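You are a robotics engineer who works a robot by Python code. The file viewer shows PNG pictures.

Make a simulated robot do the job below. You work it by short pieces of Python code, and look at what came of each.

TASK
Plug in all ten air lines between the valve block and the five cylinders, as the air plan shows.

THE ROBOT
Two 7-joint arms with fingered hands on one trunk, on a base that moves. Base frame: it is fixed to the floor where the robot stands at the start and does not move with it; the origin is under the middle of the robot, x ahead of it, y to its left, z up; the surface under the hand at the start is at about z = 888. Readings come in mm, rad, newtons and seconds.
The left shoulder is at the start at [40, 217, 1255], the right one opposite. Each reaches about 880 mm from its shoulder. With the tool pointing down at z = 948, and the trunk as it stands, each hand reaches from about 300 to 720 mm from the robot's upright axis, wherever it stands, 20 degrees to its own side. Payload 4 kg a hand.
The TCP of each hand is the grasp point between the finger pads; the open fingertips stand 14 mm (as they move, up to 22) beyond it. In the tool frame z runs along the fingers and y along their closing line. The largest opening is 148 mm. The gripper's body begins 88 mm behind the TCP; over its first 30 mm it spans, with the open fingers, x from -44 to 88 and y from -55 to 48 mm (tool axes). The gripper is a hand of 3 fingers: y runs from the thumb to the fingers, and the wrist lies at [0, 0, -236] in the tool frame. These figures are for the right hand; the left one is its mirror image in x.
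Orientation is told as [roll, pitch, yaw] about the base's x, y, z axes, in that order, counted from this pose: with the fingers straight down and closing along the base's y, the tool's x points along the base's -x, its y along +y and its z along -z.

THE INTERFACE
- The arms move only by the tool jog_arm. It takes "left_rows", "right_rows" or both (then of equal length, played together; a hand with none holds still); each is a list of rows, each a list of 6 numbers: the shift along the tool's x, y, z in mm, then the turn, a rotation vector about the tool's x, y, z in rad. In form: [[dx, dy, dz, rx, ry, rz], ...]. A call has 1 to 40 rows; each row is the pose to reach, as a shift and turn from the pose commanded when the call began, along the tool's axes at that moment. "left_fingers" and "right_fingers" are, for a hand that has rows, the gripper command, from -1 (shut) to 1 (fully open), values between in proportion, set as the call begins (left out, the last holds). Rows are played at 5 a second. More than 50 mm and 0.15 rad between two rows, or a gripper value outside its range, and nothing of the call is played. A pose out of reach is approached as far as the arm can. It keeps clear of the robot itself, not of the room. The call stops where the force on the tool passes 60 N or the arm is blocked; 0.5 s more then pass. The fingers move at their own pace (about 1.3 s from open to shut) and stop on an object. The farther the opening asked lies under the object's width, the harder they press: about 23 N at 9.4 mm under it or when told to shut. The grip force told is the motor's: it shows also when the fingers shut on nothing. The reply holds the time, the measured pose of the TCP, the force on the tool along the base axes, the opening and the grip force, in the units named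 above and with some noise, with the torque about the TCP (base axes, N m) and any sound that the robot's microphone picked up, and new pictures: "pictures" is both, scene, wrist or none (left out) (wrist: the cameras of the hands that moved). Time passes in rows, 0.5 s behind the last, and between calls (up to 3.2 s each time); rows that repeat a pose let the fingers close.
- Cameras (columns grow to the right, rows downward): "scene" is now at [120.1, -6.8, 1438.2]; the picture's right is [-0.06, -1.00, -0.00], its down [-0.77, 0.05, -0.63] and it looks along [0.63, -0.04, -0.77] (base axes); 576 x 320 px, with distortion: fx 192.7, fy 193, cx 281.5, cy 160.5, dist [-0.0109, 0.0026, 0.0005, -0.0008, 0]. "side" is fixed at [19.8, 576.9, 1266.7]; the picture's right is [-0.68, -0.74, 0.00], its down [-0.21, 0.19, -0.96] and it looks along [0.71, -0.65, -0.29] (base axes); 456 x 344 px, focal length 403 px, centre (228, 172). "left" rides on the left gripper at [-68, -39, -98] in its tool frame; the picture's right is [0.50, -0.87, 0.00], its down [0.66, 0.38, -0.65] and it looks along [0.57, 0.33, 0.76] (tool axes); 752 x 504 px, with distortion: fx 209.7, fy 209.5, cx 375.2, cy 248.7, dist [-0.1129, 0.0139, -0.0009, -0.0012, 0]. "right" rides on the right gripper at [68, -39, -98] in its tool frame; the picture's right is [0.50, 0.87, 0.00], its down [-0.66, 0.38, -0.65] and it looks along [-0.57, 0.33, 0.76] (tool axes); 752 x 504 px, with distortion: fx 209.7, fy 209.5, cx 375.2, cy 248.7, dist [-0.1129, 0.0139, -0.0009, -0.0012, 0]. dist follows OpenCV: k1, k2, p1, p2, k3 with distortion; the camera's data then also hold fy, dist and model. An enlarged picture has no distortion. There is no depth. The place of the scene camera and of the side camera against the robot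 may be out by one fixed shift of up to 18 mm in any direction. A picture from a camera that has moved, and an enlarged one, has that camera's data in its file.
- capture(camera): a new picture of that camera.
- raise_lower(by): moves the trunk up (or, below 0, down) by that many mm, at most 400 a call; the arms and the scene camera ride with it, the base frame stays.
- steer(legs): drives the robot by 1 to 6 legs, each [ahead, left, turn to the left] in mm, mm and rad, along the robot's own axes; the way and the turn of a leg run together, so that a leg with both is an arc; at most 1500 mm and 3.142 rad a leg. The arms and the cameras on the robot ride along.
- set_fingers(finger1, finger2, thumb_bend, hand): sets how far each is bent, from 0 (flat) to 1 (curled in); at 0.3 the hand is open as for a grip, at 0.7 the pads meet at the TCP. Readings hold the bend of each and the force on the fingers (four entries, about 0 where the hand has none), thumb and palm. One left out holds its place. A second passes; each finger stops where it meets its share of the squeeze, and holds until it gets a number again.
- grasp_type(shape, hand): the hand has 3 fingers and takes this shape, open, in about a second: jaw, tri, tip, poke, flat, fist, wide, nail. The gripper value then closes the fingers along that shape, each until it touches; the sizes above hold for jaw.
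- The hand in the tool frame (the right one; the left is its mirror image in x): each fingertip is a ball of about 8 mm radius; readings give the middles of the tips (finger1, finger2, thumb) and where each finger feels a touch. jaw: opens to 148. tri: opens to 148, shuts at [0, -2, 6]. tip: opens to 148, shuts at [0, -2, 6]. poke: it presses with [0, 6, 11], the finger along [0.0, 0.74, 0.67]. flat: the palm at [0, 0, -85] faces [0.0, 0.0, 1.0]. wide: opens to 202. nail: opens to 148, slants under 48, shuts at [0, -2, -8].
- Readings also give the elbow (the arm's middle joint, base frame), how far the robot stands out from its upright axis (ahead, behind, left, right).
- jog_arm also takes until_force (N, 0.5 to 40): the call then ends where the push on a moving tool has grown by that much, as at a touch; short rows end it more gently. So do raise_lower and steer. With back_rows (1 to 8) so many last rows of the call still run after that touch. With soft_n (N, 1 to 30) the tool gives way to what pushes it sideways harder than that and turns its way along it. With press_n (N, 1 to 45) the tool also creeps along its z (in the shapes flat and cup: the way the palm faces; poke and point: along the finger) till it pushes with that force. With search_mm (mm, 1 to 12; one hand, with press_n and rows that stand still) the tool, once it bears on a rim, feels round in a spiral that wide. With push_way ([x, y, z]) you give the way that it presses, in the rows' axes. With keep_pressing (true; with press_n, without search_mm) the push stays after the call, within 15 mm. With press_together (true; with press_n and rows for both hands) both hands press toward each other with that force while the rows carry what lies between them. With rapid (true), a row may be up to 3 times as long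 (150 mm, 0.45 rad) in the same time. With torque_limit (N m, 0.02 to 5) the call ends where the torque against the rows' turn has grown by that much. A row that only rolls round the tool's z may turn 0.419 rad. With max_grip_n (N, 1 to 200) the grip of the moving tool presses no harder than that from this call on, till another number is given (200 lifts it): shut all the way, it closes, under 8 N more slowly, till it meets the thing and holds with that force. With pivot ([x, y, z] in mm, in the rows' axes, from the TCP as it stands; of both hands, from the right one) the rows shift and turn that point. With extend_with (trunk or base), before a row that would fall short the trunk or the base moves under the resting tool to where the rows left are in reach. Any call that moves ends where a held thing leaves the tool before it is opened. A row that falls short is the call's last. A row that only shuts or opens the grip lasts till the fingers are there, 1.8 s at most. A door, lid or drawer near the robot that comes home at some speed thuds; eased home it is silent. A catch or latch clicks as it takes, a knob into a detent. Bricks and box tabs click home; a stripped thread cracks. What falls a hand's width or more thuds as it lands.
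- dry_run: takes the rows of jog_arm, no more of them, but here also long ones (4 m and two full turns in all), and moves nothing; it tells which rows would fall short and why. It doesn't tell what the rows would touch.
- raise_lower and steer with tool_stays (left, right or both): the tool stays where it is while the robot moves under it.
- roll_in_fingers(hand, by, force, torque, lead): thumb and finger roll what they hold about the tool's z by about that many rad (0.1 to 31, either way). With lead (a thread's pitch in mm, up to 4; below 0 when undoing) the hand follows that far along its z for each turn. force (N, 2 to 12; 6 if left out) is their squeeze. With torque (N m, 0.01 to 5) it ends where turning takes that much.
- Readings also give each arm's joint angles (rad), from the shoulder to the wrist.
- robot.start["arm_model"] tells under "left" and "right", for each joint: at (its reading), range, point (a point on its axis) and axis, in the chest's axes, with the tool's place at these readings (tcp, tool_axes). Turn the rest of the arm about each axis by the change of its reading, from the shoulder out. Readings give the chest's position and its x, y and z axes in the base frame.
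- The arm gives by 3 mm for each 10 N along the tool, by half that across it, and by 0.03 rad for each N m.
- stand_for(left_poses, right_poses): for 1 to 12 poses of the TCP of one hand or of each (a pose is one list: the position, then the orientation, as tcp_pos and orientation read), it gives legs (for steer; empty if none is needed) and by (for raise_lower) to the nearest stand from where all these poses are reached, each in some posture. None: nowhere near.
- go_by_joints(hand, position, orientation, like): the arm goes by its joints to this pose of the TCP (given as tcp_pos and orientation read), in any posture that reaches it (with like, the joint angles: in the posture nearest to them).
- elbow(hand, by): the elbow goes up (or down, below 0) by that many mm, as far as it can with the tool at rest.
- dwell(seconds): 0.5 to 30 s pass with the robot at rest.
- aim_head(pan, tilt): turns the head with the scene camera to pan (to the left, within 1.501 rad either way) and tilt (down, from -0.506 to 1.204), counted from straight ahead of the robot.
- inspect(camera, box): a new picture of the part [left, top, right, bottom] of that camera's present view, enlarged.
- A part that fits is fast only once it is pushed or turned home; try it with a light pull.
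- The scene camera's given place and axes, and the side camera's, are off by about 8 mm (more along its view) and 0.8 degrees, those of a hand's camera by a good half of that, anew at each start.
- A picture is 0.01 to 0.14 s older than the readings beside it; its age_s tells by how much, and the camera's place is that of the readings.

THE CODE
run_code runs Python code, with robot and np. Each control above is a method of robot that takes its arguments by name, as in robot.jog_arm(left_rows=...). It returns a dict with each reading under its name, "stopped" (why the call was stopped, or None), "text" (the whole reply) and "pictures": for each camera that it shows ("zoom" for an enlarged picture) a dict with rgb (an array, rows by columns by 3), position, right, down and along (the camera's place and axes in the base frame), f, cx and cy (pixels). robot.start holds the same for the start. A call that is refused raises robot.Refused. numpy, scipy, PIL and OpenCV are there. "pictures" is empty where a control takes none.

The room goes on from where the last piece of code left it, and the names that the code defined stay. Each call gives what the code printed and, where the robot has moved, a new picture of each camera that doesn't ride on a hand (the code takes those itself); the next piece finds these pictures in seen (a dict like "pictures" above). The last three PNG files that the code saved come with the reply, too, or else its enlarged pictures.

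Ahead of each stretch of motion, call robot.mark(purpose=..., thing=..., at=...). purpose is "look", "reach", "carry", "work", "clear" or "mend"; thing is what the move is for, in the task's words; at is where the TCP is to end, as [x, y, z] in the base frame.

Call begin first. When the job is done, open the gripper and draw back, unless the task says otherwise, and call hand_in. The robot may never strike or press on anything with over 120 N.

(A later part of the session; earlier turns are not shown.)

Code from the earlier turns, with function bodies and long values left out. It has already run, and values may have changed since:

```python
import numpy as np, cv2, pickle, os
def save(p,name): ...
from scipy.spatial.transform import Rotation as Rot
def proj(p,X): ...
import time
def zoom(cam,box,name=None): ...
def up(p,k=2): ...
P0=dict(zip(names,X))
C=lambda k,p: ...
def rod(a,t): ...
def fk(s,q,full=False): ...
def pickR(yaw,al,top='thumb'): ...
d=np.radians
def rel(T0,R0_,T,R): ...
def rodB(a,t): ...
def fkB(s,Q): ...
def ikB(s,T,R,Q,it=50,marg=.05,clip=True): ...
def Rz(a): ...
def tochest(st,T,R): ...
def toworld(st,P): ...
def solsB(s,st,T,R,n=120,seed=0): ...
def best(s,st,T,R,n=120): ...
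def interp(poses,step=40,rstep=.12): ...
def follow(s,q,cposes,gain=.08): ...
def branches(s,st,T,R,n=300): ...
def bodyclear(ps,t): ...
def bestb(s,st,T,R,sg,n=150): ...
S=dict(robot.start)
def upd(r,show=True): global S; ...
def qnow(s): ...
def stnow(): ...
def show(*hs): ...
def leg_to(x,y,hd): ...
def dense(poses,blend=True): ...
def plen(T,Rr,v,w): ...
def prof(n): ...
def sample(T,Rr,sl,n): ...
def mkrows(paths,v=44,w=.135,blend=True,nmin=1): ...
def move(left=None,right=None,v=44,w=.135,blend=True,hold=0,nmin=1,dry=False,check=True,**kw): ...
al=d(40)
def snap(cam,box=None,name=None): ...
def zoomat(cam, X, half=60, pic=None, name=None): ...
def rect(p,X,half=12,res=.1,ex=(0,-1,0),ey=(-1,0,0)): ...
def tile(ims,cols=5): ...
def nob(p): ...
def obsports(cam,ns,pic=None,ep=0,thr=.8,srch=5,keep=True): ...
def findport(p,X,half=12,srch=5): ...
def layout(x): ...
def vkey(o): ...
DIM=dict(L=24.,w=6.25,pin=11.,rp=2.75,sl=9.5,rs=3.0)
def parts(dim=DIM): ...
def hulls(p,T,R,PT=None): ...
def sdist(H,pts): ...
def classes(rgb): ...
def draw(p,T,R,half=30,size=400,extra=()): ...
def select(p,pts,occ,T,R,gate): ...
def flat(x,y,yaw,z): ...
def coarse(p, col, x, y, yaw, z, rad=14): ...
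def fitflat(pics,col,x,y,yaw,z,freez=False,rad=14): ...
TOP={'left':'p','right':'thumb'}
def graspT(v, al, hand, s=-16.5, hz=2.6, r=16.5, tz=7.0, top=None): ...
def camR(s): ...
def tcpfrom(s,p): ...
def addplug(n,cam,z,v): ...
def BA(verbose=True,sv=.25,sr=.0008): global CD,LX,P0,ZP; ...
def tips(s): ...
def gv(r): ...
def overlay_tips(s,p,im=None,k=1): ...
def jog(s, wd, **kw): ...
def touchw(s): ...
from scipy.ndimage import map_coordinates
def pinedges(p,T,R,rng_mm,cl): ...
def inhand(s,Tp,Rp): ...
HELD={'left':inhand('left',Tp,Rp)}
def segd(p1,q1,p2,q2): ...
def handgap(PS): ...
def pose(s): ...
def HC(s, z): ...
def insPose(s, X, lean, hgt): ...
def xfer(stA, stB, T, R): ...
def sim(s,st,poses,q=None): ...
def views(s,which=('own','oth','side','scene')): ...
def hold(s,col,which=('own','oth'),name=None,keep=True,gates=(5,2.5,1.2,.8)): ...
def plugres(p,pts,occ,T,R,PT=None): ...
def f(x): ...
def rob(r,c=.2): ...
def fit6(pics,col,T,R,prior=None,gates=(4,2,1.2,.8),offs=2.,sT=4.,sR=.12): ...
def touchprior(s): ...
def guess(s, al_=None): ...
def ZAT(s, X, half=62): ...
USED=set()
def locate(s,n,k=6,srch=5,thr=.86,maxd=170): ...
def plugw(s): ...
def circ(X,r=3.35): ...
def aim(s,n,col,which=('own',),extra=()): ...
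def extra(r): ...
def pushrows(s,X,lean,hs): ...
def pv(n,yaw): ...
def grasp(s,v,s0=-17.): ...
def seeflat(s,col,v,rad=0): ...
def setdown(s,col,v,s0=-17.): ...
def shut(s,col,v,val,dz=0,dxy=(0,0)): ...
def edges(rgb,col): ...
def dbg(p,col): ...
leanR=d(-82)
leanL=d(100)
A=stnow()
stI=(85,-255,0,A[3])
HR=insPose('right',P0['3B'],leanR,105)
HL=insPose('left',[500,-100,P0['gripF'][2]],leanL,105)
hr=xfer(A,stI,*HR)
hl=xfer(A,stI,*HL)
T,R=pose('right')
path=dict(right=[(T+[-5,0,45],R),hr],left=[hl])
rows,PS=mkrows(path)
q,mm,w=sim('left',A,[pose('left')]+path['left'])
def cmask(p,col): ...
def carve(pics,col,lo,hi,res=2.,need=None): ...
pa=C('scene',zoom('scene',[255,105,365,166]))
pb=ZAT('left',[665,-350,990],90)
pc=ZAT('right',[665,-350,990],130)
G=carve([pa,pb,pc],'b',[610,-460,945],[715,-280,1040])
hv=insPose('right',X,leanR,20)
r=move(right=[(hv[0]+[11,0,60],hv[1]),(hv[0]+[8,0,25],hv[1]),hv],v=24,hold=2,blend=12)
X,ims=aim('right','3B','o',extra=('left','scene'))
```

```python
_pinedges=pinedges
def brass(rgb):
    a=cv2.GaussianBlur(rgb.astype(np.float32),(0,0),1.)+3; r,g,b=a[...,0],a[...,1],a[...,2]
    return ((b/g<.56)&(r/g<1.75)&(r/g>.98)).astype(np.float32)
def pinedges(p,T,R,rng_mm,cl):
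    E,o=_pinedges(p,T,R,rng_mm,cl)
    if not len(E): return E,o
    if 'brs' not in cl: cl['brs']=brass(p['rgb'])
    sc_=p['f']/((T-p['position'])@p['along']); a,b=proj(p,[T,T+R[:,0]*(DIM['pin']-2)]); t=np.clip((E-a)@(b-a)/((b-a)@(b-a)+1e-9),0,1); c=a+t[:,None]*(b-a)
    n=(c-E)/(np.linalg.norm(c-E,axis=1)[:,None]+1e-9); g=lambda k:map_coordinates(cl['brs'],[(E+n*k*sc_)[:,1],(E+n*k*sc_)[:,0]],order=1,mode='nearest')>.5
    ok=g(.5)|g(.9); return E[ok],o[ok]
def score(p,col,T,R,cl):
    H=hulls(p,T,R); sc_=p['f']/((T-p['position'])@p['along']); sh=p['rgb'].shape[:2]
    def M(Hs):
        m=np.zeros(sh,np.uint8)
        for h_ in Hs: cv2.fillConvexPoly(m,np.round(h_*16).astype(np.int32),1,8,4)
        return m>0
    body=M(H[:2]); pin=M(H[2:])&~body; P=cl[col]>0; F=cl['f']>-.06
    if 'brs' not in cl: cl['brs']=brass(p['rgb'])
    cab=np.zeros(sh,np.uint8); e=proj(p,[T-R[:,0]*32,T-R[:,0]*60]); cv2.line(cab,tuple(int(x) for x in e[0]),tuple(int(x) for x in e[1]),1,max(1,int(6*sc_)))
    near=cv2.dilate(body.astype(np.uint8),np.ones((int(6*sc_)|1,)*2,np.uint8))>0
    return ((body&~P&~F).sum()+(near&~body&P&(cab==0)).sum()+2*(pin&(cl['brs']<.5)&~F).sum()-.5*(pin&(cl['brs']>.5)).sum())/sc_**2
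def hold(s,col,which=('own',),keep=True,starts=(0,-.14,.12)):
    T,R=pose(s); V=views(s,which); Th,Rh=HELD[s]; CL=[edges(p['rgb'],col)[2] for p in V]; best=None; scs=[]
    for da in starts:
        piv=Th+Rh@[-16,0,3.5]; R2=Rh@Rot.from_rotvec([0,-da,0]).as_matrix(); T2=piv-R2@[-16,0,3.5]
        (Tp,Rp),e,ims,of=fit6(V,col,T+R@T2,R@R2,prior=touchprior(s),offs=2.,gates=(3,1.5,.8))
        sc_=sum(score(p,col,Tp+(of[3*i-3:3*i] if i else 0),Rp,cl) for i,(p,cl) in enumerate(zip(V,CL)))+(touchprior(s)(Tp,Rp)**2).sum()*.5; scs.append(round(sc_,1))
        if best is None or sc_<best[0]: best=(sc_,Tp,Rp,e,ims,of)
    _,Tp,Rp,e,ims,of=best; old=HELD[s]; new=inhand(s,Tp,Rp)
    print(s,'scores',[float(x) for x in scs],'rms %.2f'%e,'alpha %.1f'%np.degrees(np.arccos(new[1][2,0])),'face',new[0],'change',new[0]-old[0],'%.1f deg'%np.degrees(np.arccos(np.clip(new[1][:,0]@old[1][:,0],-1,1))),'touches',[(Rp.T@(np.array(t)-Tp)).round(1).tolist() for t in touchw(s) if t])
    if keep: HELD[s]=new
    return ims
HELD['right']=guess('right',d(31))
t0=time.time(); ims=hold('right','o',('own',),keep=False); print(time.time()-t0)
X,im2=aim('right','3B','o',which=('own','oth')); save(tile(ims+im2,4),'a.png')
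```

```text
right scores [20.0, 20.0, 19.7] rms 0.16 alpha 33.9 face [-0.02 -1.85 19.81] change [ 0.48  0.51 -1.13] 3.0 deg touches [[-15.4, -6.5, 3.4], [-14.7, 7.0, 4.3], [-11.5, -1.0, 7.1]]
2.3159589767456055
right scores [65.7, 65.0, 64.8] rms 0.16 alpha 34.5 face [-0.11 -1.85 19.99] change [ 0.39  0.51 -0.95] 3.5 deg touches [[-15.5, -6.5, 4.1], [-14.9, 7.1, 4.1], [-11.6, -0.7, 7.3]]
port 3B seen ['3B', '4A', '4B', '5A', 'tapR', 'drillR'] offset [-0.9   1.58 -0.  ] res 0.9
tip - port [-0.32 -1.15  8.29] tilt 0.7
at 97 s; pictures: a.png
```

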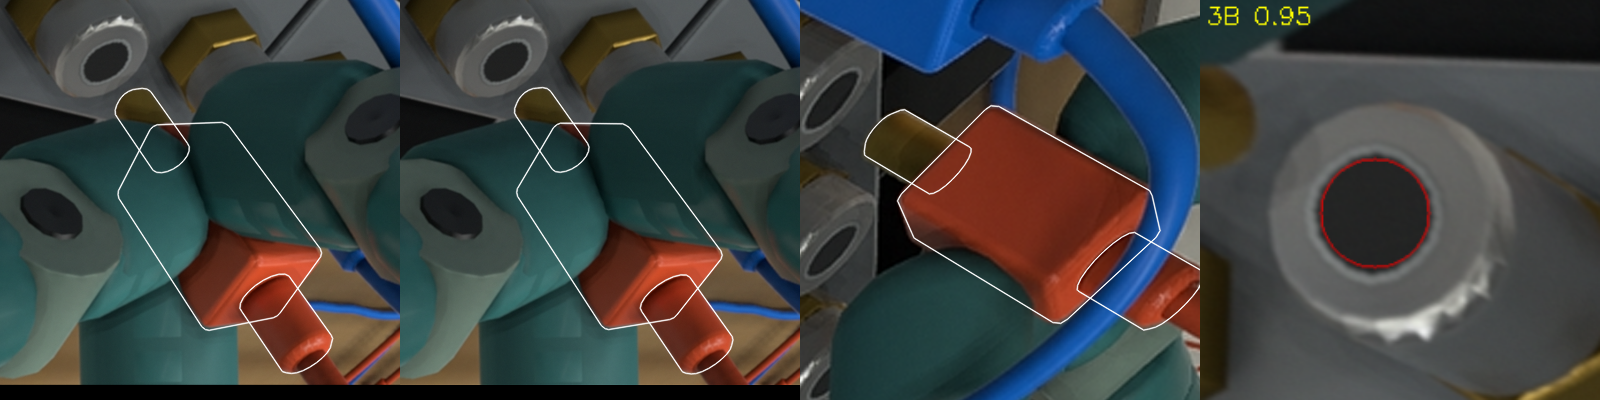

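```python
def depth(s,X):
    Tp,Rp=plugw(s); return (Tp+Rp[:,0]*DIM['pin']-X)
def enter(s,X,lean):
    h0=depth(s,X)[2]; hs=[h_ for h_ in (9,6,3.5,1,-1.5,-4,-6) if h_<h0-1.5]
    r=upd(robot.jog_arm(**{s+'_rows':pushrows(s,X,lean,hs)},until_force=6.5)); dp=depth(s,X); print('entered',dp,'F',S[s+'_ft_force'],'ff',S[s+'_finger forces'])
    return (not r['stopped']) and dp[2]<-2.2
def home(s,X,tot=15.5,**kw):
    r=jog(s,[[0,0,-z_] for z_ in list(np.arange(3,tot,3))+[tot]*2],until_force=22,**kw); print('home',depth(s,X),'F',S[s+'_ft_force'],'ff',S[s+'_finger forces'])
    return 'snap' in str(r.get('heard',''))
robot.mark(purpose='work',thing='first orange line into valve 3 port B',at=[float(x) for x in insPose('right',X,leanR,0)[0]])
ok=enter('right',X,leanR)
if ok: ok=home('right',X); USED.add('3B')
print(ok); show('right')
X,ims=aim('right','3B','o',which=('own','oth')); save(tile(ims,2),'a.png')
```

```text
entered [ 1.28 -0.42 -3.9 ] F [-1.4, -1.1, 4.2] ff [12.7, 11.5, 0.1, 0.0, 7.1, 0.0]
heard snap
home [  1.68  -1.13 -13.88] F [-4.2, -4.0, 14.0] ff [16.2, 12.3, 0.0, 0.0, 7.6, 0.0]
True
right T [ 681.2 -334.2  965.6] F [-4.2, -4.0, 14.0] tq [0.06, 0.04, 0.0] w 9.3 gf 13.8 q [ 1.07  0.23 -0.5   1.12  2.07 -2.29 -0.29]
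   tips [[12.0, 4.3, 5.5], [-10.8, 4.2, 4.5], [-0.2, -2.6, 1.1]] ff [16.2, 12.3, 0.0, 0.0, 7.6, 0.0] bend [0.68, 0.68, 0.72] [('right_touch', [[7.6, 4.1, 5.1], [-6.0, 4.2, 5.1], [0.0, 1.0, 3.6]])]
t 101.2 base [85.0, -253.7, -0.01] 1207.6
right scores [224.8, 226.9, 220.6] rms 0.11 alpha 36.9 face [ 1.18 -0.58 16.41] change [ 1.28  1.27 -3.58] 3.3 deg touches [[-11.6, -6.8, 3.2], [-12.1, 6.8, 2.7], [-11.2, 0.9, 6.4]]
port 3B seen ['4B', '5A', 'tapR', 'drillR'] offset [-0.32  1.57  0.07] res 0.4
tip - port [ -0.42  -2.81 -10.29] tilt 2.6
at 101 s; pictures: scene, side, a.png
```

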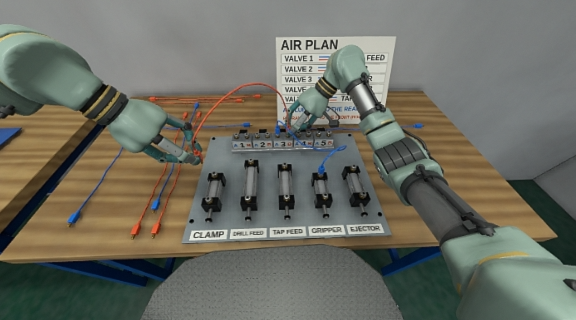

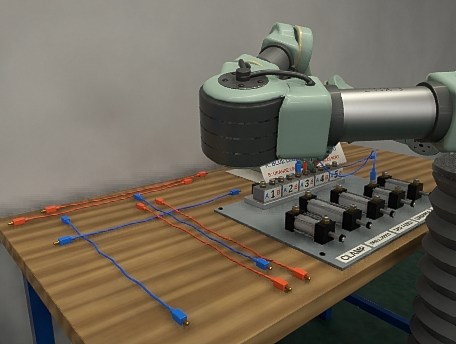

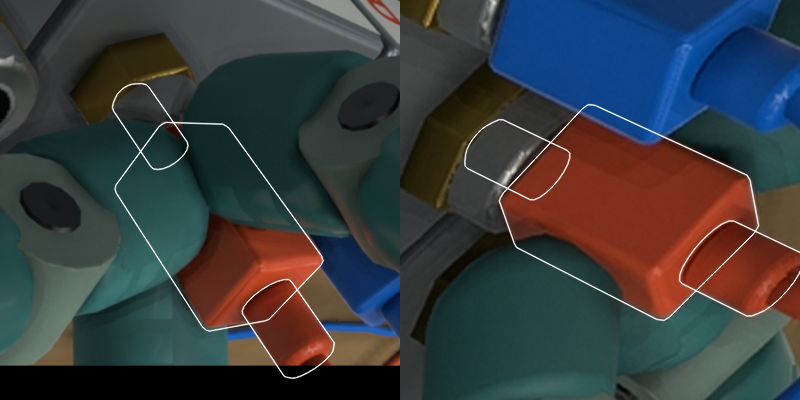

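```python
def tug(s,up_=12):
    F=np.array(S[s+'_ft_force']); l=-np.array([F[0],F[1],0])*-.2
    r=jog(s,[l*.5+[0,0,up_*.5],l+[0,0,up_],l+[0,0,up_]]); print('pull',S[s+'_ft_force'],r.get('heard'))
tug('right')
robot.mark(purpose='clear',thing='first orange line at valve 3 port B',at=[715,-450,1170])
r=upd(robot.set_fingers(hand='right',finger1=.645,finger2=.645)); del HELD['right']
T,R=pose('right'); A=stnow(); stP=(103,150,d(19),A[3])
parkR=xfer(A,stP,np.array([800,130,1170.]),pickR(0,al)); print(parkR[0])
hl=insPose('left',P0['gripF'],leanL,21); TL_,RL_=pose('left')
path=dict(right=[(T-R[:,2]*70,R),(T-R[:,2]*70+[10,-30,60],R),parkR],left=[(TL_+[-10,-60,0],RL_),(hl[0]+[0,30,50],hl[1]),hl])
rows,PS=mkrows(path); print(handgap(PS)); q,mm,w=sim('right',A,[pose('right')]+path['right']); print(q,mm,w,toworld(A,fk('right',q,True)[2][[3,5]]))
robot.mark(purpose='carry',thing='first orange line, to the front port of the gripper cylinder',at=[float(x) for x in insPose('left',P0['gripF'],leanL,0)[0]])
r=move(**path,hold=2); show(); print(S['right_elbow'])
X,ims=aim('left','gripF','o',extra=('scene',)); save(tile(ims,3),'a.png')
```

```text
pull [-0.3, 0.1, -2.9] None
[ 735.02 -506.04 1170.  ]
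[315. 315. 317. 324. 322. 319. 317. 316. 316. 317. 319. 321. 315. 295. 277. 265. 257. 254.]
[ 1.51  0.61 -1.11  1.77  1.51 -2.23 -1.16] 0.42 0.0 [[ 433.26 -662.63 1205.  ]
 [ 564.87 -445.43 1321.43]]
left T [ 445.6 -390.6  981.5] F [0.3, 0.9, -0.4] tq [0.0, 0.02, -0.01] w 17.3 gf 16.1 q [ 1.36  0.18 -1.44  2.1  -2.42  1.55  1.17]
   tips [[-4.6, 2.2, 0.0], [8.0, 8.2, 3.9], [0.1, -12.9, 4.3]] ff [1.5, 15.8, 0.0, 0.0, 15.6, 0.0] bend [0.73, 0.7, 0.65] [('left_touch', [[1.4, 3.2, 6.9], [5.9, 2.8, 4.1], [1.9, -8.4, 4.1]])]
right T [ 734.3 -506.6 1169.8] F [-1.3, 1.0, 0.4] tq [0.01, 0.01, -0.02] w 7.3 gf 0.1 q [ 1.41  0.57 -0.94  1.8   1.53 -2.39 -1.14]
   tips [[16.9, 9.6, 5.6], [-16.5, 8.9, 6.2], [-0.5, -4.2, 1.5]] ff [0.0, 0.1, 0.1, 0.1, 0.1, 0.0] bend [0.64, 0.64, 0.69] []
t 109.2 base [85.0, -253.6, -0.01] 1212.8
[436.5, -649.2, 1178.1]
left scores [21.2, 21.4, 21.4] rms 0.17 alpha 26.6 face [ 0.61 -1.44 20.59] change [ 1.19 -0.51  0.89] 3.1 deg touches [[-11.6, 4.9, 7.2], [-15.9, 6.5, 4.7], [-16.7, -5.4, 3.8]]
port gripF seen ['gripF', 'tapF'] offset [-0.44  0.05  1.72] res 0.1
tip - port [ 0.58 -3.07  9.19] tilt 3.2
at 109 s; pictures: scene, side, a.png
```

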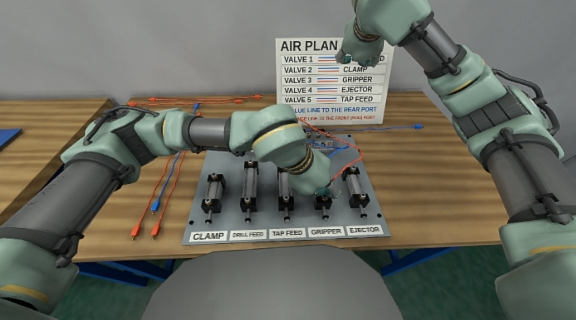

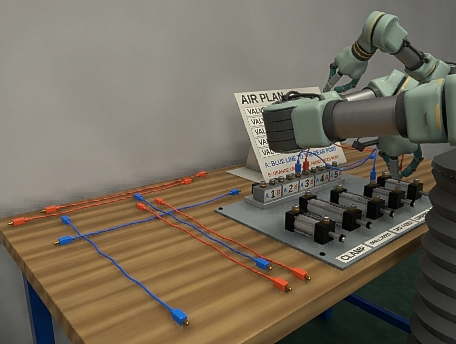

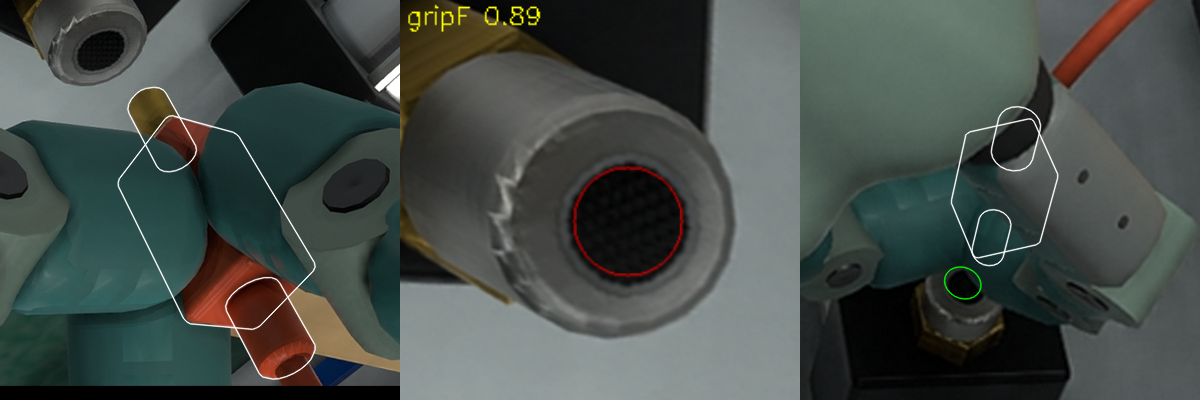

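```python
robot.mark(purpose='work',thing='first orange line into the front port of the gripper cylinder',at=[float(x) for x in insPose('left',X,leanL,0)[0]])
ok=enter('left',X,leanL)
if ok: ok=home('left',X); USED.add('gripF')
print(ok); show('left')
X,ims=aim('left','gripF','o',extra=('scene','side')); save(tile(ims,3),'a.png')
```

```text
entered [ 0.14  0.58 -4.69] F [0.0, 1.0, 2.9] ff [7.1, 21.4, 0.1, 0.0, 22.1, 0.0]
heard snap
home [  0.51   0.04 -13.87] F [-1.2, 2.2, 16.8] ff [7.1, 23.4, 0.1, 0.0, 23.0, 0.0]
True
left T [ 445.7 -389.6  959.7] F [-1.2, 2.2, 16.8] tq [-0.11, 0.04, -0.01] w 20.2 gf 22.9 q [ 1.35  0.16 -1.49  2.07 -2.44  1.56  1.15]
   tips [[-3.7, 1.1, -0.4], [9.0, 7.6, 1.9], [0.1, -13.8, 2.5]] ff [7.1, 23.4, 0.1, 0.0, 23.0, 0.0] bend [0.74, 0.7, 0.65] [('left_touch', [[3.4, 3.3, 7.6], [6.9, 2.5, 5.1], [1.8, -8.5, 2.2]])]
t 113.1 base [85.0, -253.6, -0.01] 1212.4
left scores [72.4, 70.2, 78.8] rms 0.10 alpha 26.2 face [ 2.35 -2.01 19.71] change [ 1.74 -0.56 -0.88] 0.4 deg touches [[-10.2, 5.4, 6.5], [-14.0, 6.3, 4.5], [-16.8, -5.8, 5.7]]
port gripF seen ['tapF', 'ejR'] offset [ 0.32 -0.73  1.04] res 0.2
tip - port [ -0.31  -0.49 -11.59] tilt 1.0
at 113 s; pictures: scene, side, a.png
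```

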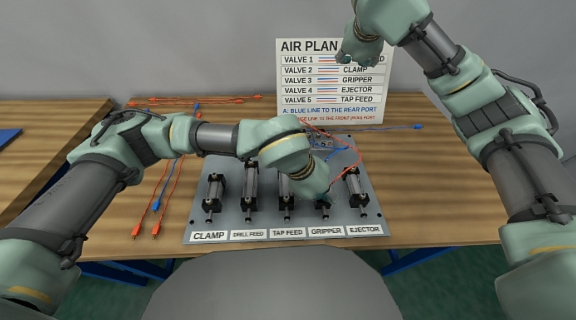

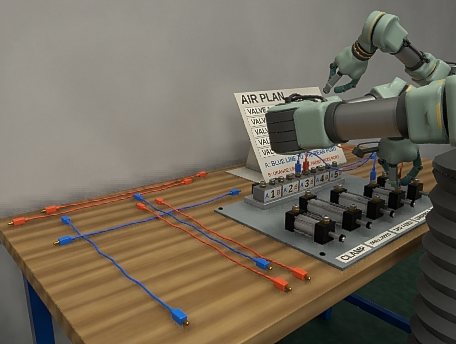

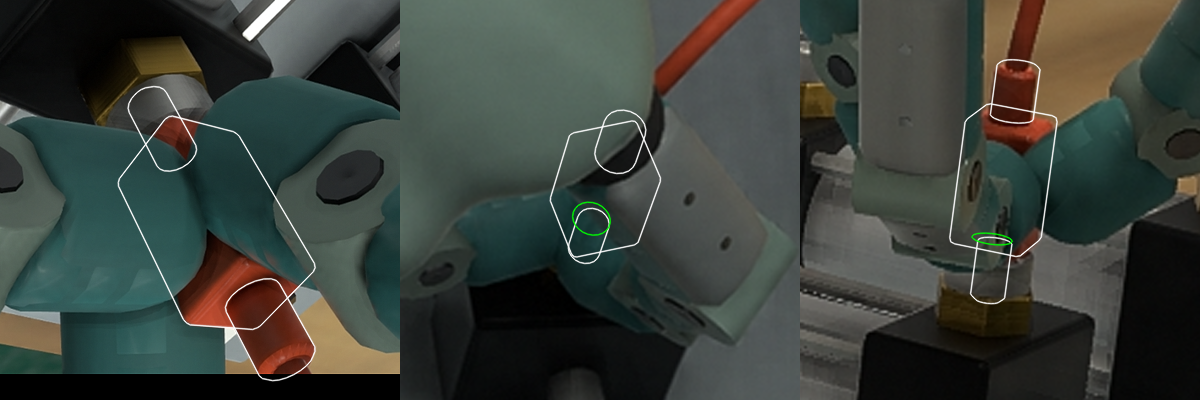

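```python
tug('left'); del HELD['left']
T,R=pose('left'); A=stnow()
vn=pv('L1n',3.11); Tn,Rn=grasp('left',vn); vf=pv('L1f',-.035); Tf,Rf=grasp('right',vf)
for st in [(103,150,d(19),A[3]),(103,170,d(19),A[3]),(103,170,d(22),A[3]),(103,190,d(18),A[3])]:
    print(np.array(st),bestb('right',st,Tf,Rf,-1),bestb('right',st,Tf,pickR(-.25,al),-1),bestb('left',st,Tn,Rn,1))
stP=(103,175,d(20),A[3])
park=xfer(A,stP,Tn+[10,10,150],Rn); print(park[0])
path=dict(left=[(T-R[:,2]*70,R),park])
print(sim('left',A,[pose('left')]+path['left']))
robot.mark(purpose='clear',thing='first orange line at the gripper cylinder',at=[float(x) for x in park[0]])
r=move(**path,left_fingers=gv(19.5))
save(up(zoom('scene',[220,90,400,190])),'a.png')
```

```text
pull [-0.9, -0.5, -2.5] None
[ 103.    150.      0.33 1212.3 ] 0.1286363185453845 -1 0.2928371862612483
[ 103.    170.      0.33 1212.3 ] 0.33172640822124677 -1 0.25080018106761376
[ 103.    170.      0.38 1212.3 ] 0.48371230098626805 0.01728739640696686 0.16035002845076202
[ 103.    190.      0.31 1212.3 ] 0.4069365017888149 -1 0.2329859575670566
[ 470.47 -282.41 1046.8 ]
(array([ 1.76, -0.18, -2.06,  0.95, -1.66,  2.62,  0.63]), np.float64(0.22), np.float64(0.0))
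at 119 s; pictures: scene, side, a.png
```

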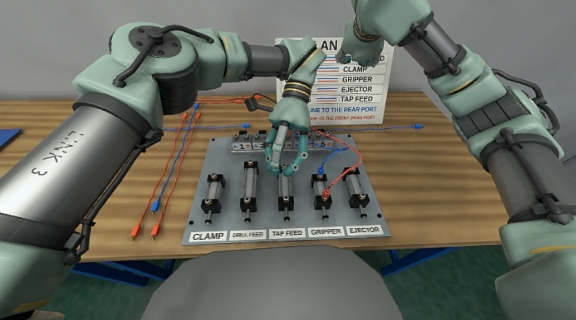

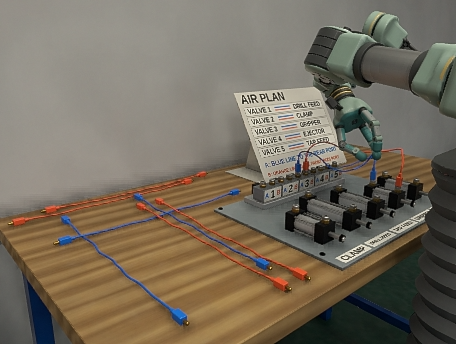

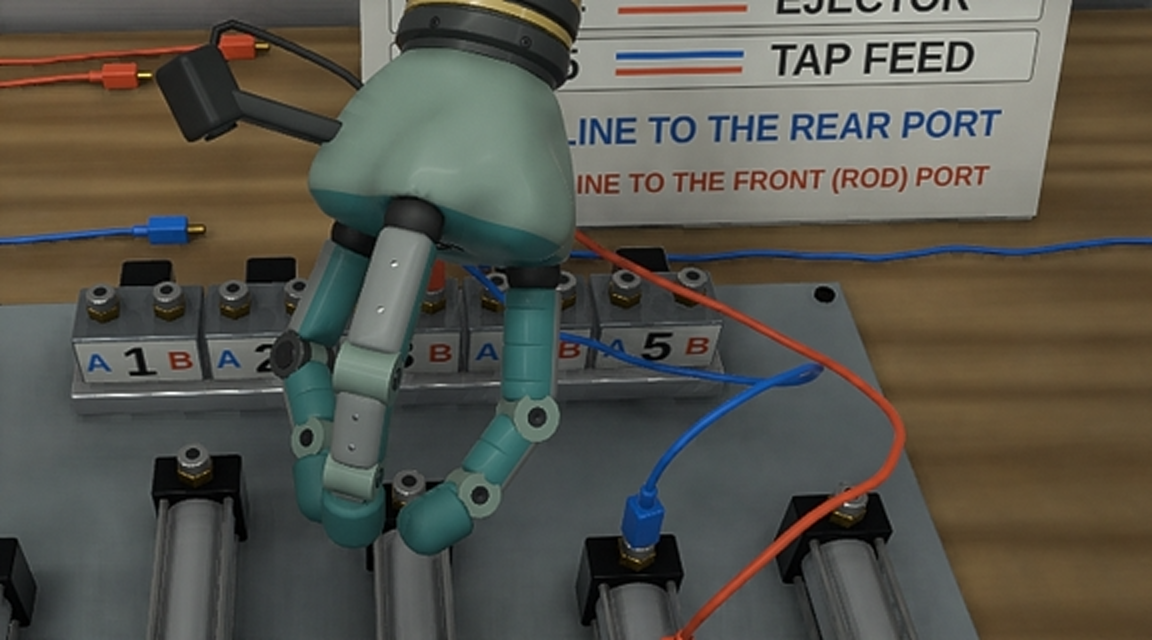

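```python
robot.mark(purpose='reach',thing='near plug of the second blue line',at=[float(x) for x in Tn])
r=upd(robot.steer(legs=[leg_to(*stP[:3])]))
z=zoomat('scene',vn[[0,1,3]],48); v2,e,k=fitflat([C('scene',z)],'b',*vn,rad=6); print(vn,v2,e,k)
path=dict(left=[(Tn+[0,0,15],Rn)],right=[(np.array([830,105,1090.]),Rf)])
rows,PS=mkrows(path); print(handgap(PS))
r=move(**path,hold=1); show()
vn,im=seeflat('left','b',vn)
z=ZAT('right',[850,260,886],75); save(np.hstack([cv2.resize(im,(503,503)),z['rgb'][:503]]),'a.png')
```

```text
[447.15 274.07   3.11 885.84] [446.95 275.     3.11 885.84] 0.268211789227984 151
[136. 153. 176. 194. 203.]
left T [464.2 274.8 911.9] F [0.5, 0.0, 0.5] tq [0.0, -0.01, -0.02] w 22.4 gf 0.0 q [ 1.46 -0.14 -1.95  0.97 -1.78  2.38  0.87]
   tips [[-15.9, 10.2, 6.4], [15.3, 9.9, 6.0], [-0.2, -19.9, 5.7]] ff [0.0, 0.0, 0.0, 0.1, 0.0, 0.0] bend [0.64, 0.64, 0.64] []
right T [ 829.3  108.3 1090.9] F [0.2, -0.7, 0.3] tq [0.0, 0.0, 0.03] w 7.3 gf 0.1 q [ 1.22  0.68 -0.93  1.81  1.26 -2.15 -1.31]
   tips [[16.9, 9.6, 5.6], [-16.5, 8.9, 6.2], [-0.5, -4.2, 1.5]] ff [0.0, 0.1, 0.0, 0.1, 0.0, 0.0] bend [0.64, 0.64, 0.69] []
t 123.6 base [105.2, 168.3, 0.341] 1211.9
plug [447.08 275.01] yaw 177.9 rms 0.06 352 shift [-0.07  0.94] -0.2
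at 124 s; pictures: scene, side, a.png
```

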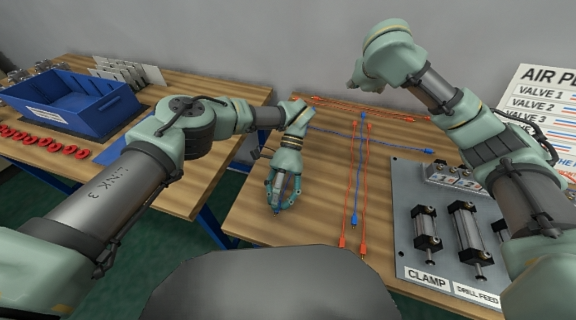

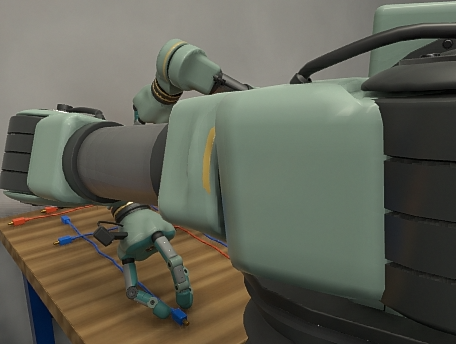

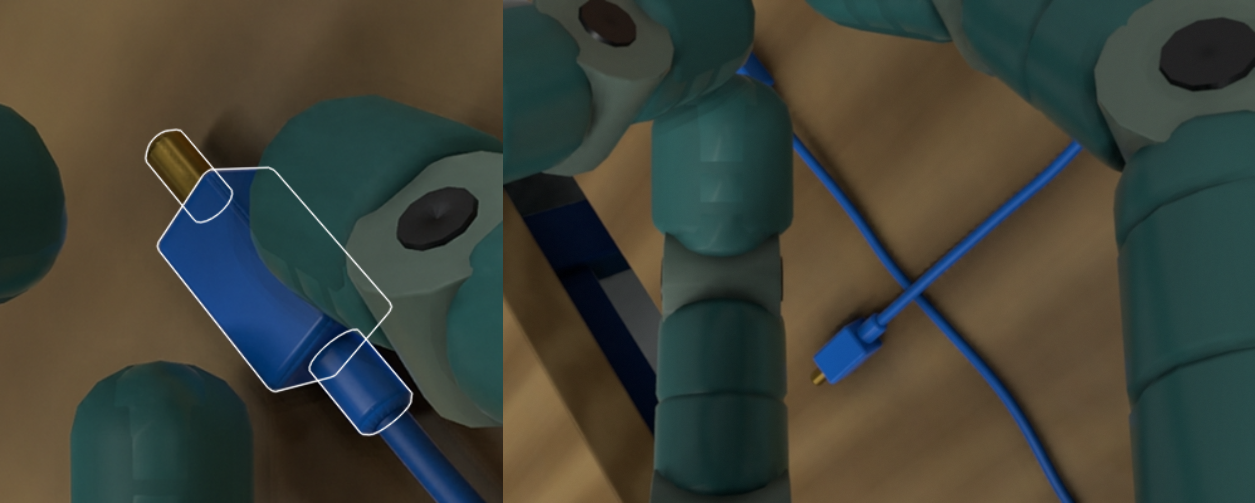

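```python
def pick(s,col,v,s0,val):
    v,off,im=setdown(s,col,v,s0)
    if abs(off[1])<1.7 and -20.5<off[0]<-15.5: return True,v,[im]+shut(s,col,v,val)
    return False,v,[im]
def gripok(s):
    ff=np.array(S[s+'_finger forces'])[[0,1,4]]; side=[i for i in range(3) if i!={'thumb':2,'p':0}[TOP[s]]]; return ff[side].min()>8
ok,vn,ims=pick('left','b',vn,-17.,-.97)
if ok and gripok('left'):
    T,R=pose('left'); HELD['left']=guess('left',d(31))
    hl=insPose('left',[555,285,885],d(105),95)
    path=dict(left=[(T+[6,2,28],R),hl],right=[(Tf+[-70,-115,160],Rf),(Tf+[-35,-50,95],Rf),(Tf+[-8,-10,45],Rf),(Tf+[0,0,16],Rf)])
    rows,PS=mkrows(path); g=handgap(PS); print(g)
    if g.min()>150:
        robot.mark(purpose='reach',thing='far plug of the second blue line',at=[float(x) for x in Tf])
        r=move(**path,right_fingers=gv(19.5),hold=1); show()
        vf,im=seeflat('right','b',vf); ims+=[im]+hold('left','b')
save(tile(ims,4),'a.png')
```

```text
plug [445.8  274.74] yaw 177.3 rms 0.08 432 shift [-1.28 -0.27] -0.7
F [1.2, 3.3, 8.1] ff [0.0, 1.7, 0.1, 0.0, 7.0, 0.0] tips mid in plug frame [-18.61  -0.59   2.97] z 898.8995763355949
left T [463.  273.  898.2] F [-0.5, -0.5, 5.1] tq [-0.01, 0.1, 0.04] w 10.6 gf 23.4 q [ 1.43 -0.16 -1.97  0.94 -1.79  2.37  0.86]
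   tips [[-5.9, 2.8, 5.3], [11.6, 7.8, 5.2], [0.7, -13.4, 5.2]] ff [8.3, 5.7, 0.0, 0.1, 5.3, 0.0] bend [0.7, 0.67, 0.66] [('left_touch', [[-4.0, 4.5, 13.3], [8.9, 2.8, 4.9], [3.2, -8.1, 4.6]])]
t 125.6 base [105.2, 168.3, 0.341] 1211.9
left scores [11.9, 12.5, 12.6] rms 0.19 alpha 38.8 face [-2.34  1.09 20.97] change [-1.33 -0.34  1.52] 1.9 deg touches [[-4.0, 2.0, 7.2], [-18.2, 6.7, 3.1], [-18.5, -5.6, 2.9]]
at 126 s; pictures: scene, side, a.png
```

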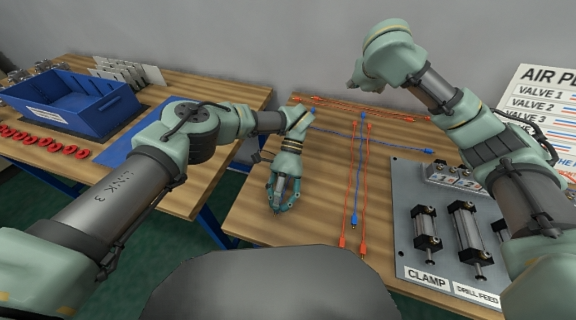

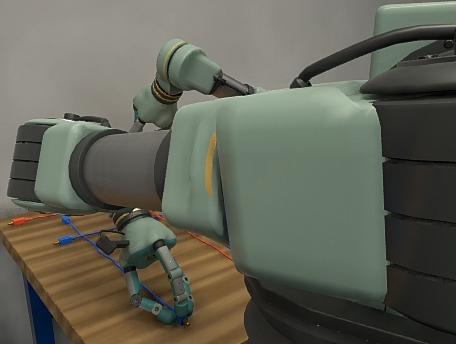

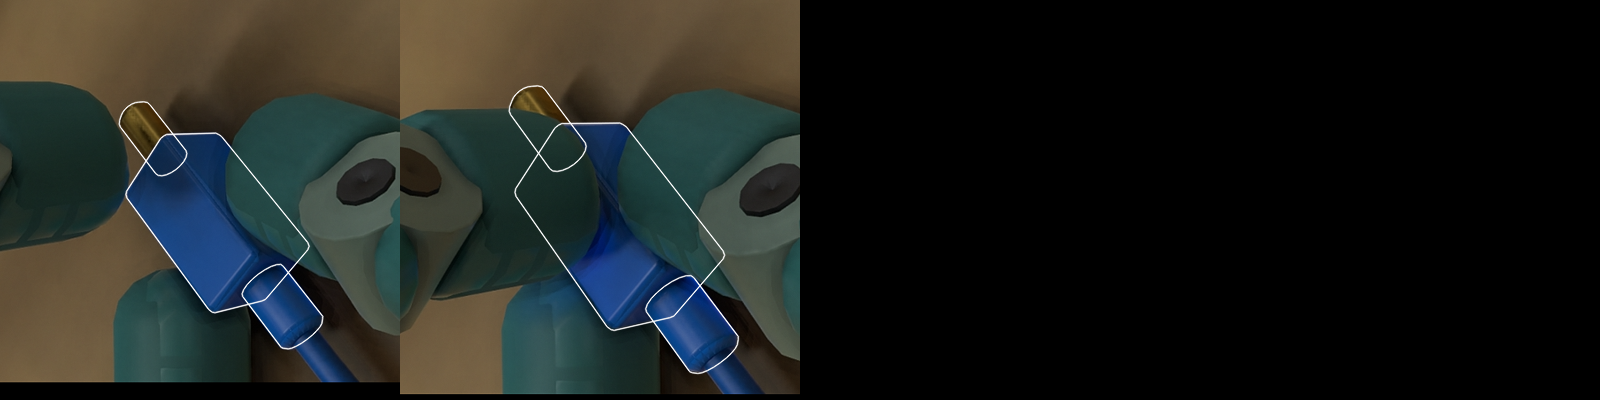

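```python
r=upd(robot.dwell(seconds=.5)); show('left')
ims=hold('left','b'); save(tile(ims,1),'a.png')
```

```text
left T [461.2 273.  898.3] F [-2.8, 1.0, 9.5] tq [0.02, 0.22, 0.0] w 12.2 gf 23.1 q [ 1.43 -0.16 -1.97  0.94 -1.78  2.38  0.85]
   tips [[-5.1, 3.0, 4.0], [10.4, 9.4, 4.7], [0.4, -11.8, 4.0]] ff [20.4, 17.4, 0.0, 0.1, 18.6, 0.0] bend [0.71, 0.68, 0.66] [('left_touch', [[-3.2, 2.7, 11.5], [7.7, 4.1, 4.9], [2.4, -6.4, 3.7]])]
t 126.2 base [105.2, 168.3, 0.341] 1213.5
left scores [25.5, 21.5, 27.6] rms 0.18 alpha 37.0 face [-2.18  1.57 20.38] change [ 0.16  0.49 -0.59] 2.3 deg touches [[-6.2, 0.1, 6.5], [-17.0, 6.3, 3.6], [-17.9, -5.5, 3.5]]
at 126 s; pictures: scene, side, a.png
```

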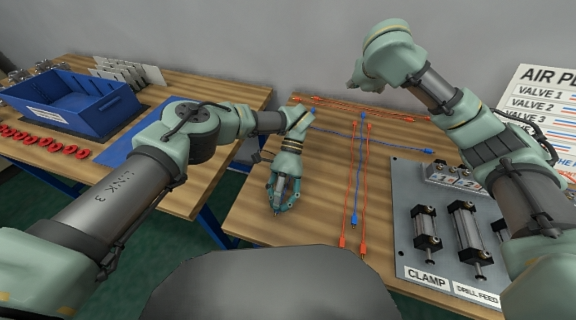

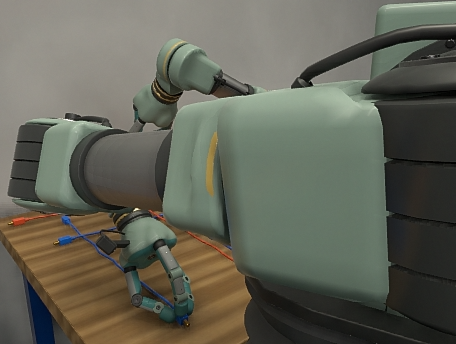

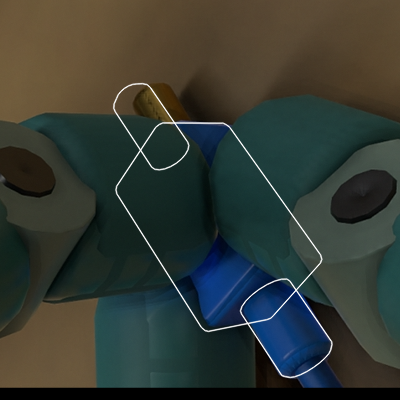

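```python
T,R=pose('left'); HELD['left']=guess('left',d(29))
hl=insPose('left',[555,285,885],d(105),95)
path=dict(left=[(T+[6,2,28],R),hl],right=[(Tf+[-75,-125,170],Rf),(Tf+[-35,-50,95],Rf),(Tf+[-8,-10,45],Rf),(Tf+[0,0,16],Rf)])
rows,PS=mkrows(path); g=handgap(PS); print(g); ims=[]
if g.min()>150:
    robot.mark(purpose='reach',thing='far plug of the second blue line',at=[float(x) for x in Tf])
    r=move(**path,right_fingers=gv(19.5),hold=1); show()
    vf,im=seeflat('right','b',vf); HELD['left']=guess('left',d(27)); ims=[im]+hold('left','b'); save(tile(ims,2),'a.png')
```

```text
[196. 177. 161. 147. 135. 132. 138. 153. 169. 184. 195. 203. 206. 206. 203. 201.]
at 126 s; pictures: none, as the robot has not moved
```

```python
def plan2(paths,lag={},v=44,w=.135,blend=True):
    PS={}
    for s,p in paths.items(): PS[s]=[pose(s)]*lag.get(s,0)+mkrows({s:p},v,w,blend)[1][s]
    n=max(len(x) for x in PS.values())
    return {s:x+[x[-1]]*(n-len(x)) for s,x in PS.items()}
def play(PS,hold=0,check=True,**kw):
    rows={s+'_rows':[[float(x) for x in rel(*pose(s),T,R)] for T,R in p+[p[-1]]*hold] for s,p in PS.items()}
    if check:
        r=robot.dry_run(**rows)
        if 'would fall short' in r['text']: print(r['text'][:600]); return None
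    return upd(robot.jog_arm(**rows,**kw))
path=dict(left=[(T+[6,2,28],R),hl],right=[(Tf+[-35,-50,95],Rf),(Tf+[-8,-10,45],Rf),(Tf+[0,0,16],Rf)])
PS=plan2(path,dict(right=8)); g=handgap(PS); print(g,{s:len(mkrows({s:p})[1][s]) for s,p in path.items()})
if g.min()>160:
    robot.mark(purpose='reach',thing='far plug of the second blue line',at=[float(x) for x in Tf])
    r=play(PS,right_fingers=gv(19.5),hold=1); show()
    vf,im=seeflat('right','b',vf); HELD['left']=guess('left',d(27)); ims=[im]+hold('left','b'); save(tile(ims,2),'a.png')
```

```text
[199. 187. 182. 179. 179. 183. 189. 198. 201. 203. 205. 208. 208. 207. 203. 201.] {'left': 16, 'right': 8}
STOPPED: stopped in row 4 (left hand): the held thing left the tool; the commanded pose is now the measured one
left T [471.8 277.  922.6] F [0.7, 0.0, -0.1] tq [-0.03, 0.0, -0.04] w 0.9 gf 0.1 q [ 1.49 -0.13 -1.94  1.01 -1.77  2.35  0.85]
   tips [[-2.0, 1.2, 4.9], [9.5, 5.6, 6.6], [0.5, -11.3, 6.5]] ff [0.0, 0.0, 0.0, 0.0, 0.0, 0.0] bend [0.72, 0.67, 0.69] []
right T [ 829.6  108.2 1090.7] F [0.4, -0.9, -0.1] tq [0.03, 0.03, 0.02] w 21.6 gf 0.0 q [ 1.22  0.68 -0.93  1.81  1.26 -2.14 -1.31]
   tips [[16.9, 9.6, 5.6], [-16.5, 8.9, 6.2], [-0.1, -19.5, 6.2]] ff [0.0, 0.0, 0.1, 0.0, 0.0, 0.1] bend [0.64, 0.64, 0.64] []
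t 127.3 base [105.2, 168.3, 0.341] 1213.5
plug [950.   255.11] yaw -2.1 rms 0.07 97 shift [ 2.75 -0.94] -0.1
Traceback (most recent call last):
  File "code76", line 18, in <module>
    vf,im=seeflat('right','b',vf); HELD['left']=guess('left',d(27)); ims=[im]+hold('left','b'); save(tile(ims,2),'a.png')
                                                ~~~~~^^^^^^^^^^^^^^
  File "code44", line 32, in guess
    tw=[None if t is None else np.array(t) for t in S[s+'_touch']]; top={'thumb':2,'p':0}[TOP[s]]; side=[t for i,t in enumerate(tw) if i!=top]
                                                    ~^^^^^^^^^^^^
KeyError: 'left_touch'
at 127 s; pictures: scene, side, 668_zoom.png
```

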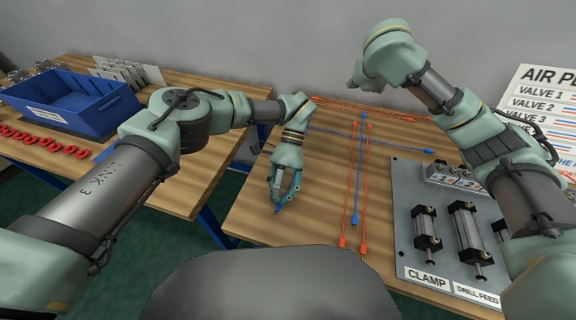

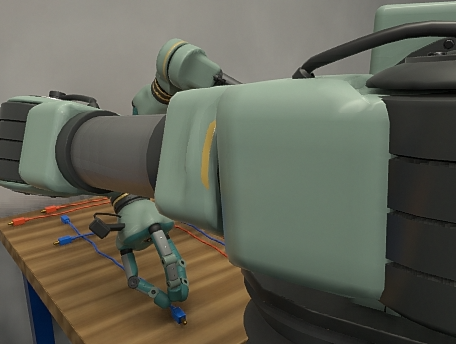

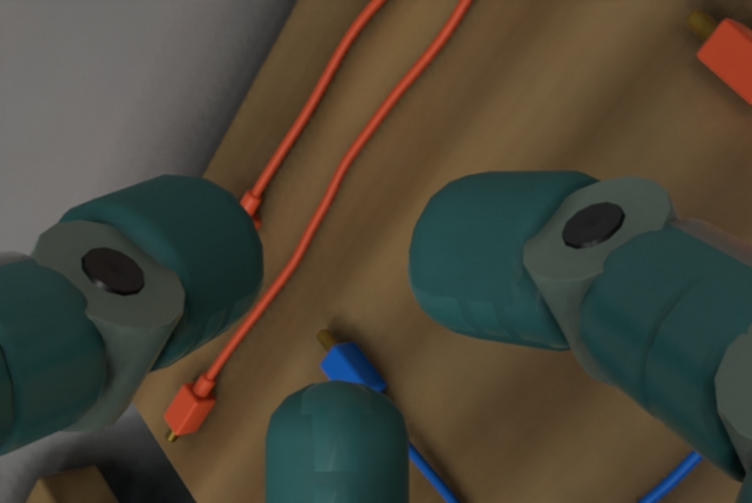

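```python
del HELD['left']
z=zoomat('side',vn[[0,1,3]],38); v2,e,k=fitflat([C('side',z)],'b',*vn,rad=12); print(vn,v2,e,k); im0=draw(C('side',z),*flat(*v2))
vn=v2; Tn,Rn=grasp('left',vn)
robot.mark(purpose='mend',thing='near plug of the second blue line',at=[float(x) for x in Tn])
r=move(left=[(Tn+[0,0,15],Rn)],left_fingers=gv(19.5),v=10,hold=1); show('left')
vn,im=seeflat('left','b',vn); save(tile([im0,im],2),'a.png')
```

```text
[445.8  274.74   3.09 885.84] [450.75 274.42   2.97 885.84] 0.06580000804607694 224
left T [464.8 270.5 911.9] F [-0.6, 0.2, -0.7] tq [-0.04, -0.03, 0.01] w 23.1 gf 0.1 q [ 1.49 -0.22 -2.04  0.93 -1.79  2.42  0.73]
   tips [[-17.3, 8.6, 5.8], [17.2, 10.0, 6.0], [0.3, -20.4, 6.3]] ff [0.0, 0.0, 0.1, 0.0, 0.0, 0.0] bend [0.64, 0.64, 0.64] []
t 128.3 base [105.2, 168.3, 0.341] 1213.6
plug [450.12 274.78] yaw 170.1 rms 0.13 338 shift [-0.63  0.36] -0.3
at 128 s; pictures: scene, side, a.png
```

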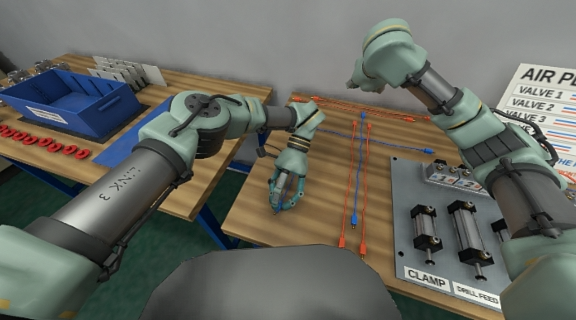

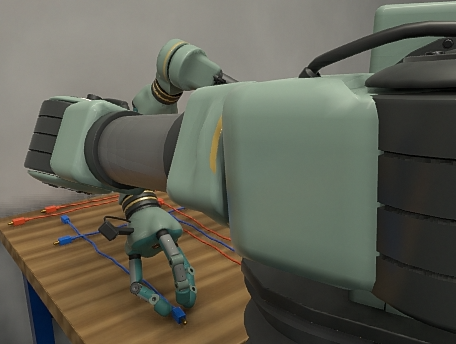

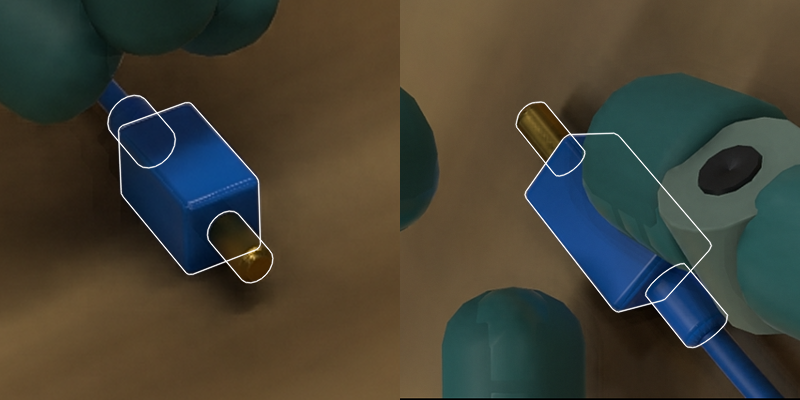

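```python
def shut(s,col,v,val,n=4):
    r=jog(s,[[0,0,0]]*n,**{s+'_fingers':val}); print('shut ff',S[s+'_finger forces'],'bend',S[s+'_bend'],'w',S[s+'_grip_width'],'F',S[s+'_ft_force'])
    if s=='left':
        r=upd(robot.set_fingers(hand='left',finger1=.675)); print('eased ff',S[s+'_finger forces'],'bend',S[s+'_bend'],'F',S[s+'_ft_force'])
    HELD[s]=guess(s); return hold(s,col,('own',))
ok,vn,ims=pick('left','b',vn,-17.,-.97); show('left'); save(tile(ims,2),'a.png')
```

```text
plug [449.92 274.29] yaw 170.5 rms 0.05 373 shift [-0.19 -0.49] 0.3
F [0.2, -0.5, 3.5] ff [0.0, 1.4, 0.0, 0.0, 3.6, 0.0] tips mid in plug frame [-18.17   0.24   3.55] z 897.9400489691274
shut ff [15.7, 17.0, 0.0, 0.0, 17.0, 0.1] bend [0.73, 0.69, 0.66] w 17.2 F [0.3, 1.1, 5.9]
eased ff [0.0, 17.4, 0.0, 0.1, 17.7, 0.1] bend [0.61, 0.73, 0.66] F [0.3, 0.1, -0.5]
left scores [220.5, 90.1, 226.8] rms 0.33 alpha 24.5 face [-6.05  1.91 19.36] change [ 1.56 -1.27  1.36] 15.5 deg touches [[-14.9, 3.5, 6.6], [-19.5, -3.5, -4.1]]
left T [466.3 271.4 896.3] F [0.3, 0.1, -0.5] tq [0.02, -0.01, 0.03] w 17.9 gf 17.6 q [ 1.46 -0.25 -2.08  0.87 -1.8   2.42  0.68]
   tips [[-21.6, 12.9, 5.9], [-2.1, 11.1, 0.1], [-0.2, -10.6, 2.9]] ff [0.0, 17.4, 0.0, 0.1, 17.7, 0.1] bend [0.61, 0.73, 0.66] [('left_touch', [None, [-0.8, 5.8, 4.1], [-0.3, -7.6, 2.5]])]
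t 131.4 base [105.2, 168.3, 0.341] 1213.5
at 132 s; pictures: scene, side, a.png
```

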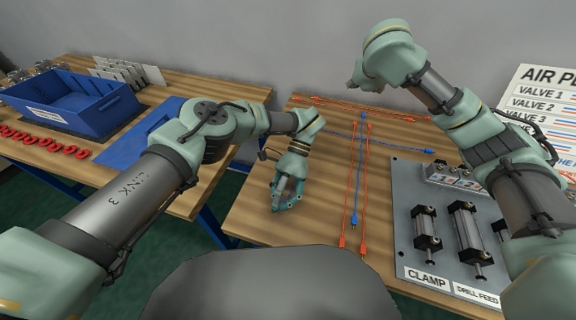

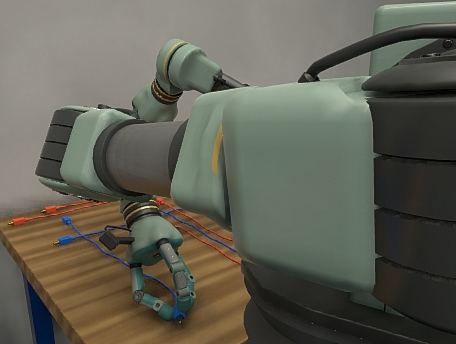

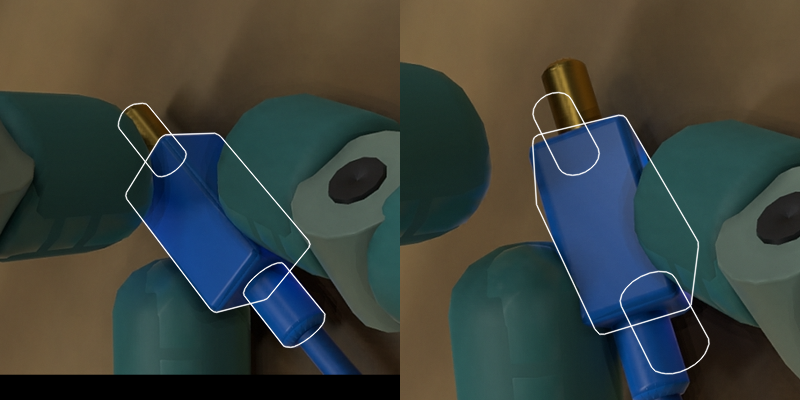

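```python
def guess(s,al_=None):
    tw=[None if t is None else np.array(t) for t in S[s+'_touch']]; top={'thumb':2,'p':0}[TOP[s]]; side=[t for i,t in enumerate(tw) if i!=top]
    Rh=pickR(0,al if al_ is None else al_,TOP[s]).T; yv=side[0]-side[1]; yv[2]=0; yv/=np.linalg.norm(yv); yv*=np.sign(yv@Rh[:,1])
    an=np.arctan2(np.cross(Rh[:,1],yv)[2],Rh[:,1]@yv)
    if abs(an)>.25: Rh=Rz(an)@Rh
    return (side[0]+side[1])/2+Rh@[16.5,0,-3.5],Rh
HELD['left']=guess('left')
ims=hold('left','b',('own','side','scene'),starts=(0,-.2,.2)); print(plugw('left')); save(tile(ims,3),'a.png')
```

```text
left scores [34.3, 29.6, 33.3] rms 0.15 alpha 38.9 face [-8.57 -0.84 17.38] change [-0.1   0.35 -0.81] 1.6 deg touches [[-15.5, 6.3, 1.0], [-16.5, -6.8, 4.3]]
(array([450.28, 279.54, 890.6 ]), array([[-0.86, -0.47,  0.22],
       [ 0.51, -0.69,  0.52],
       [-0.1 ,  0.56,  0.82]]))
at 132 s; pictures: a.png
```

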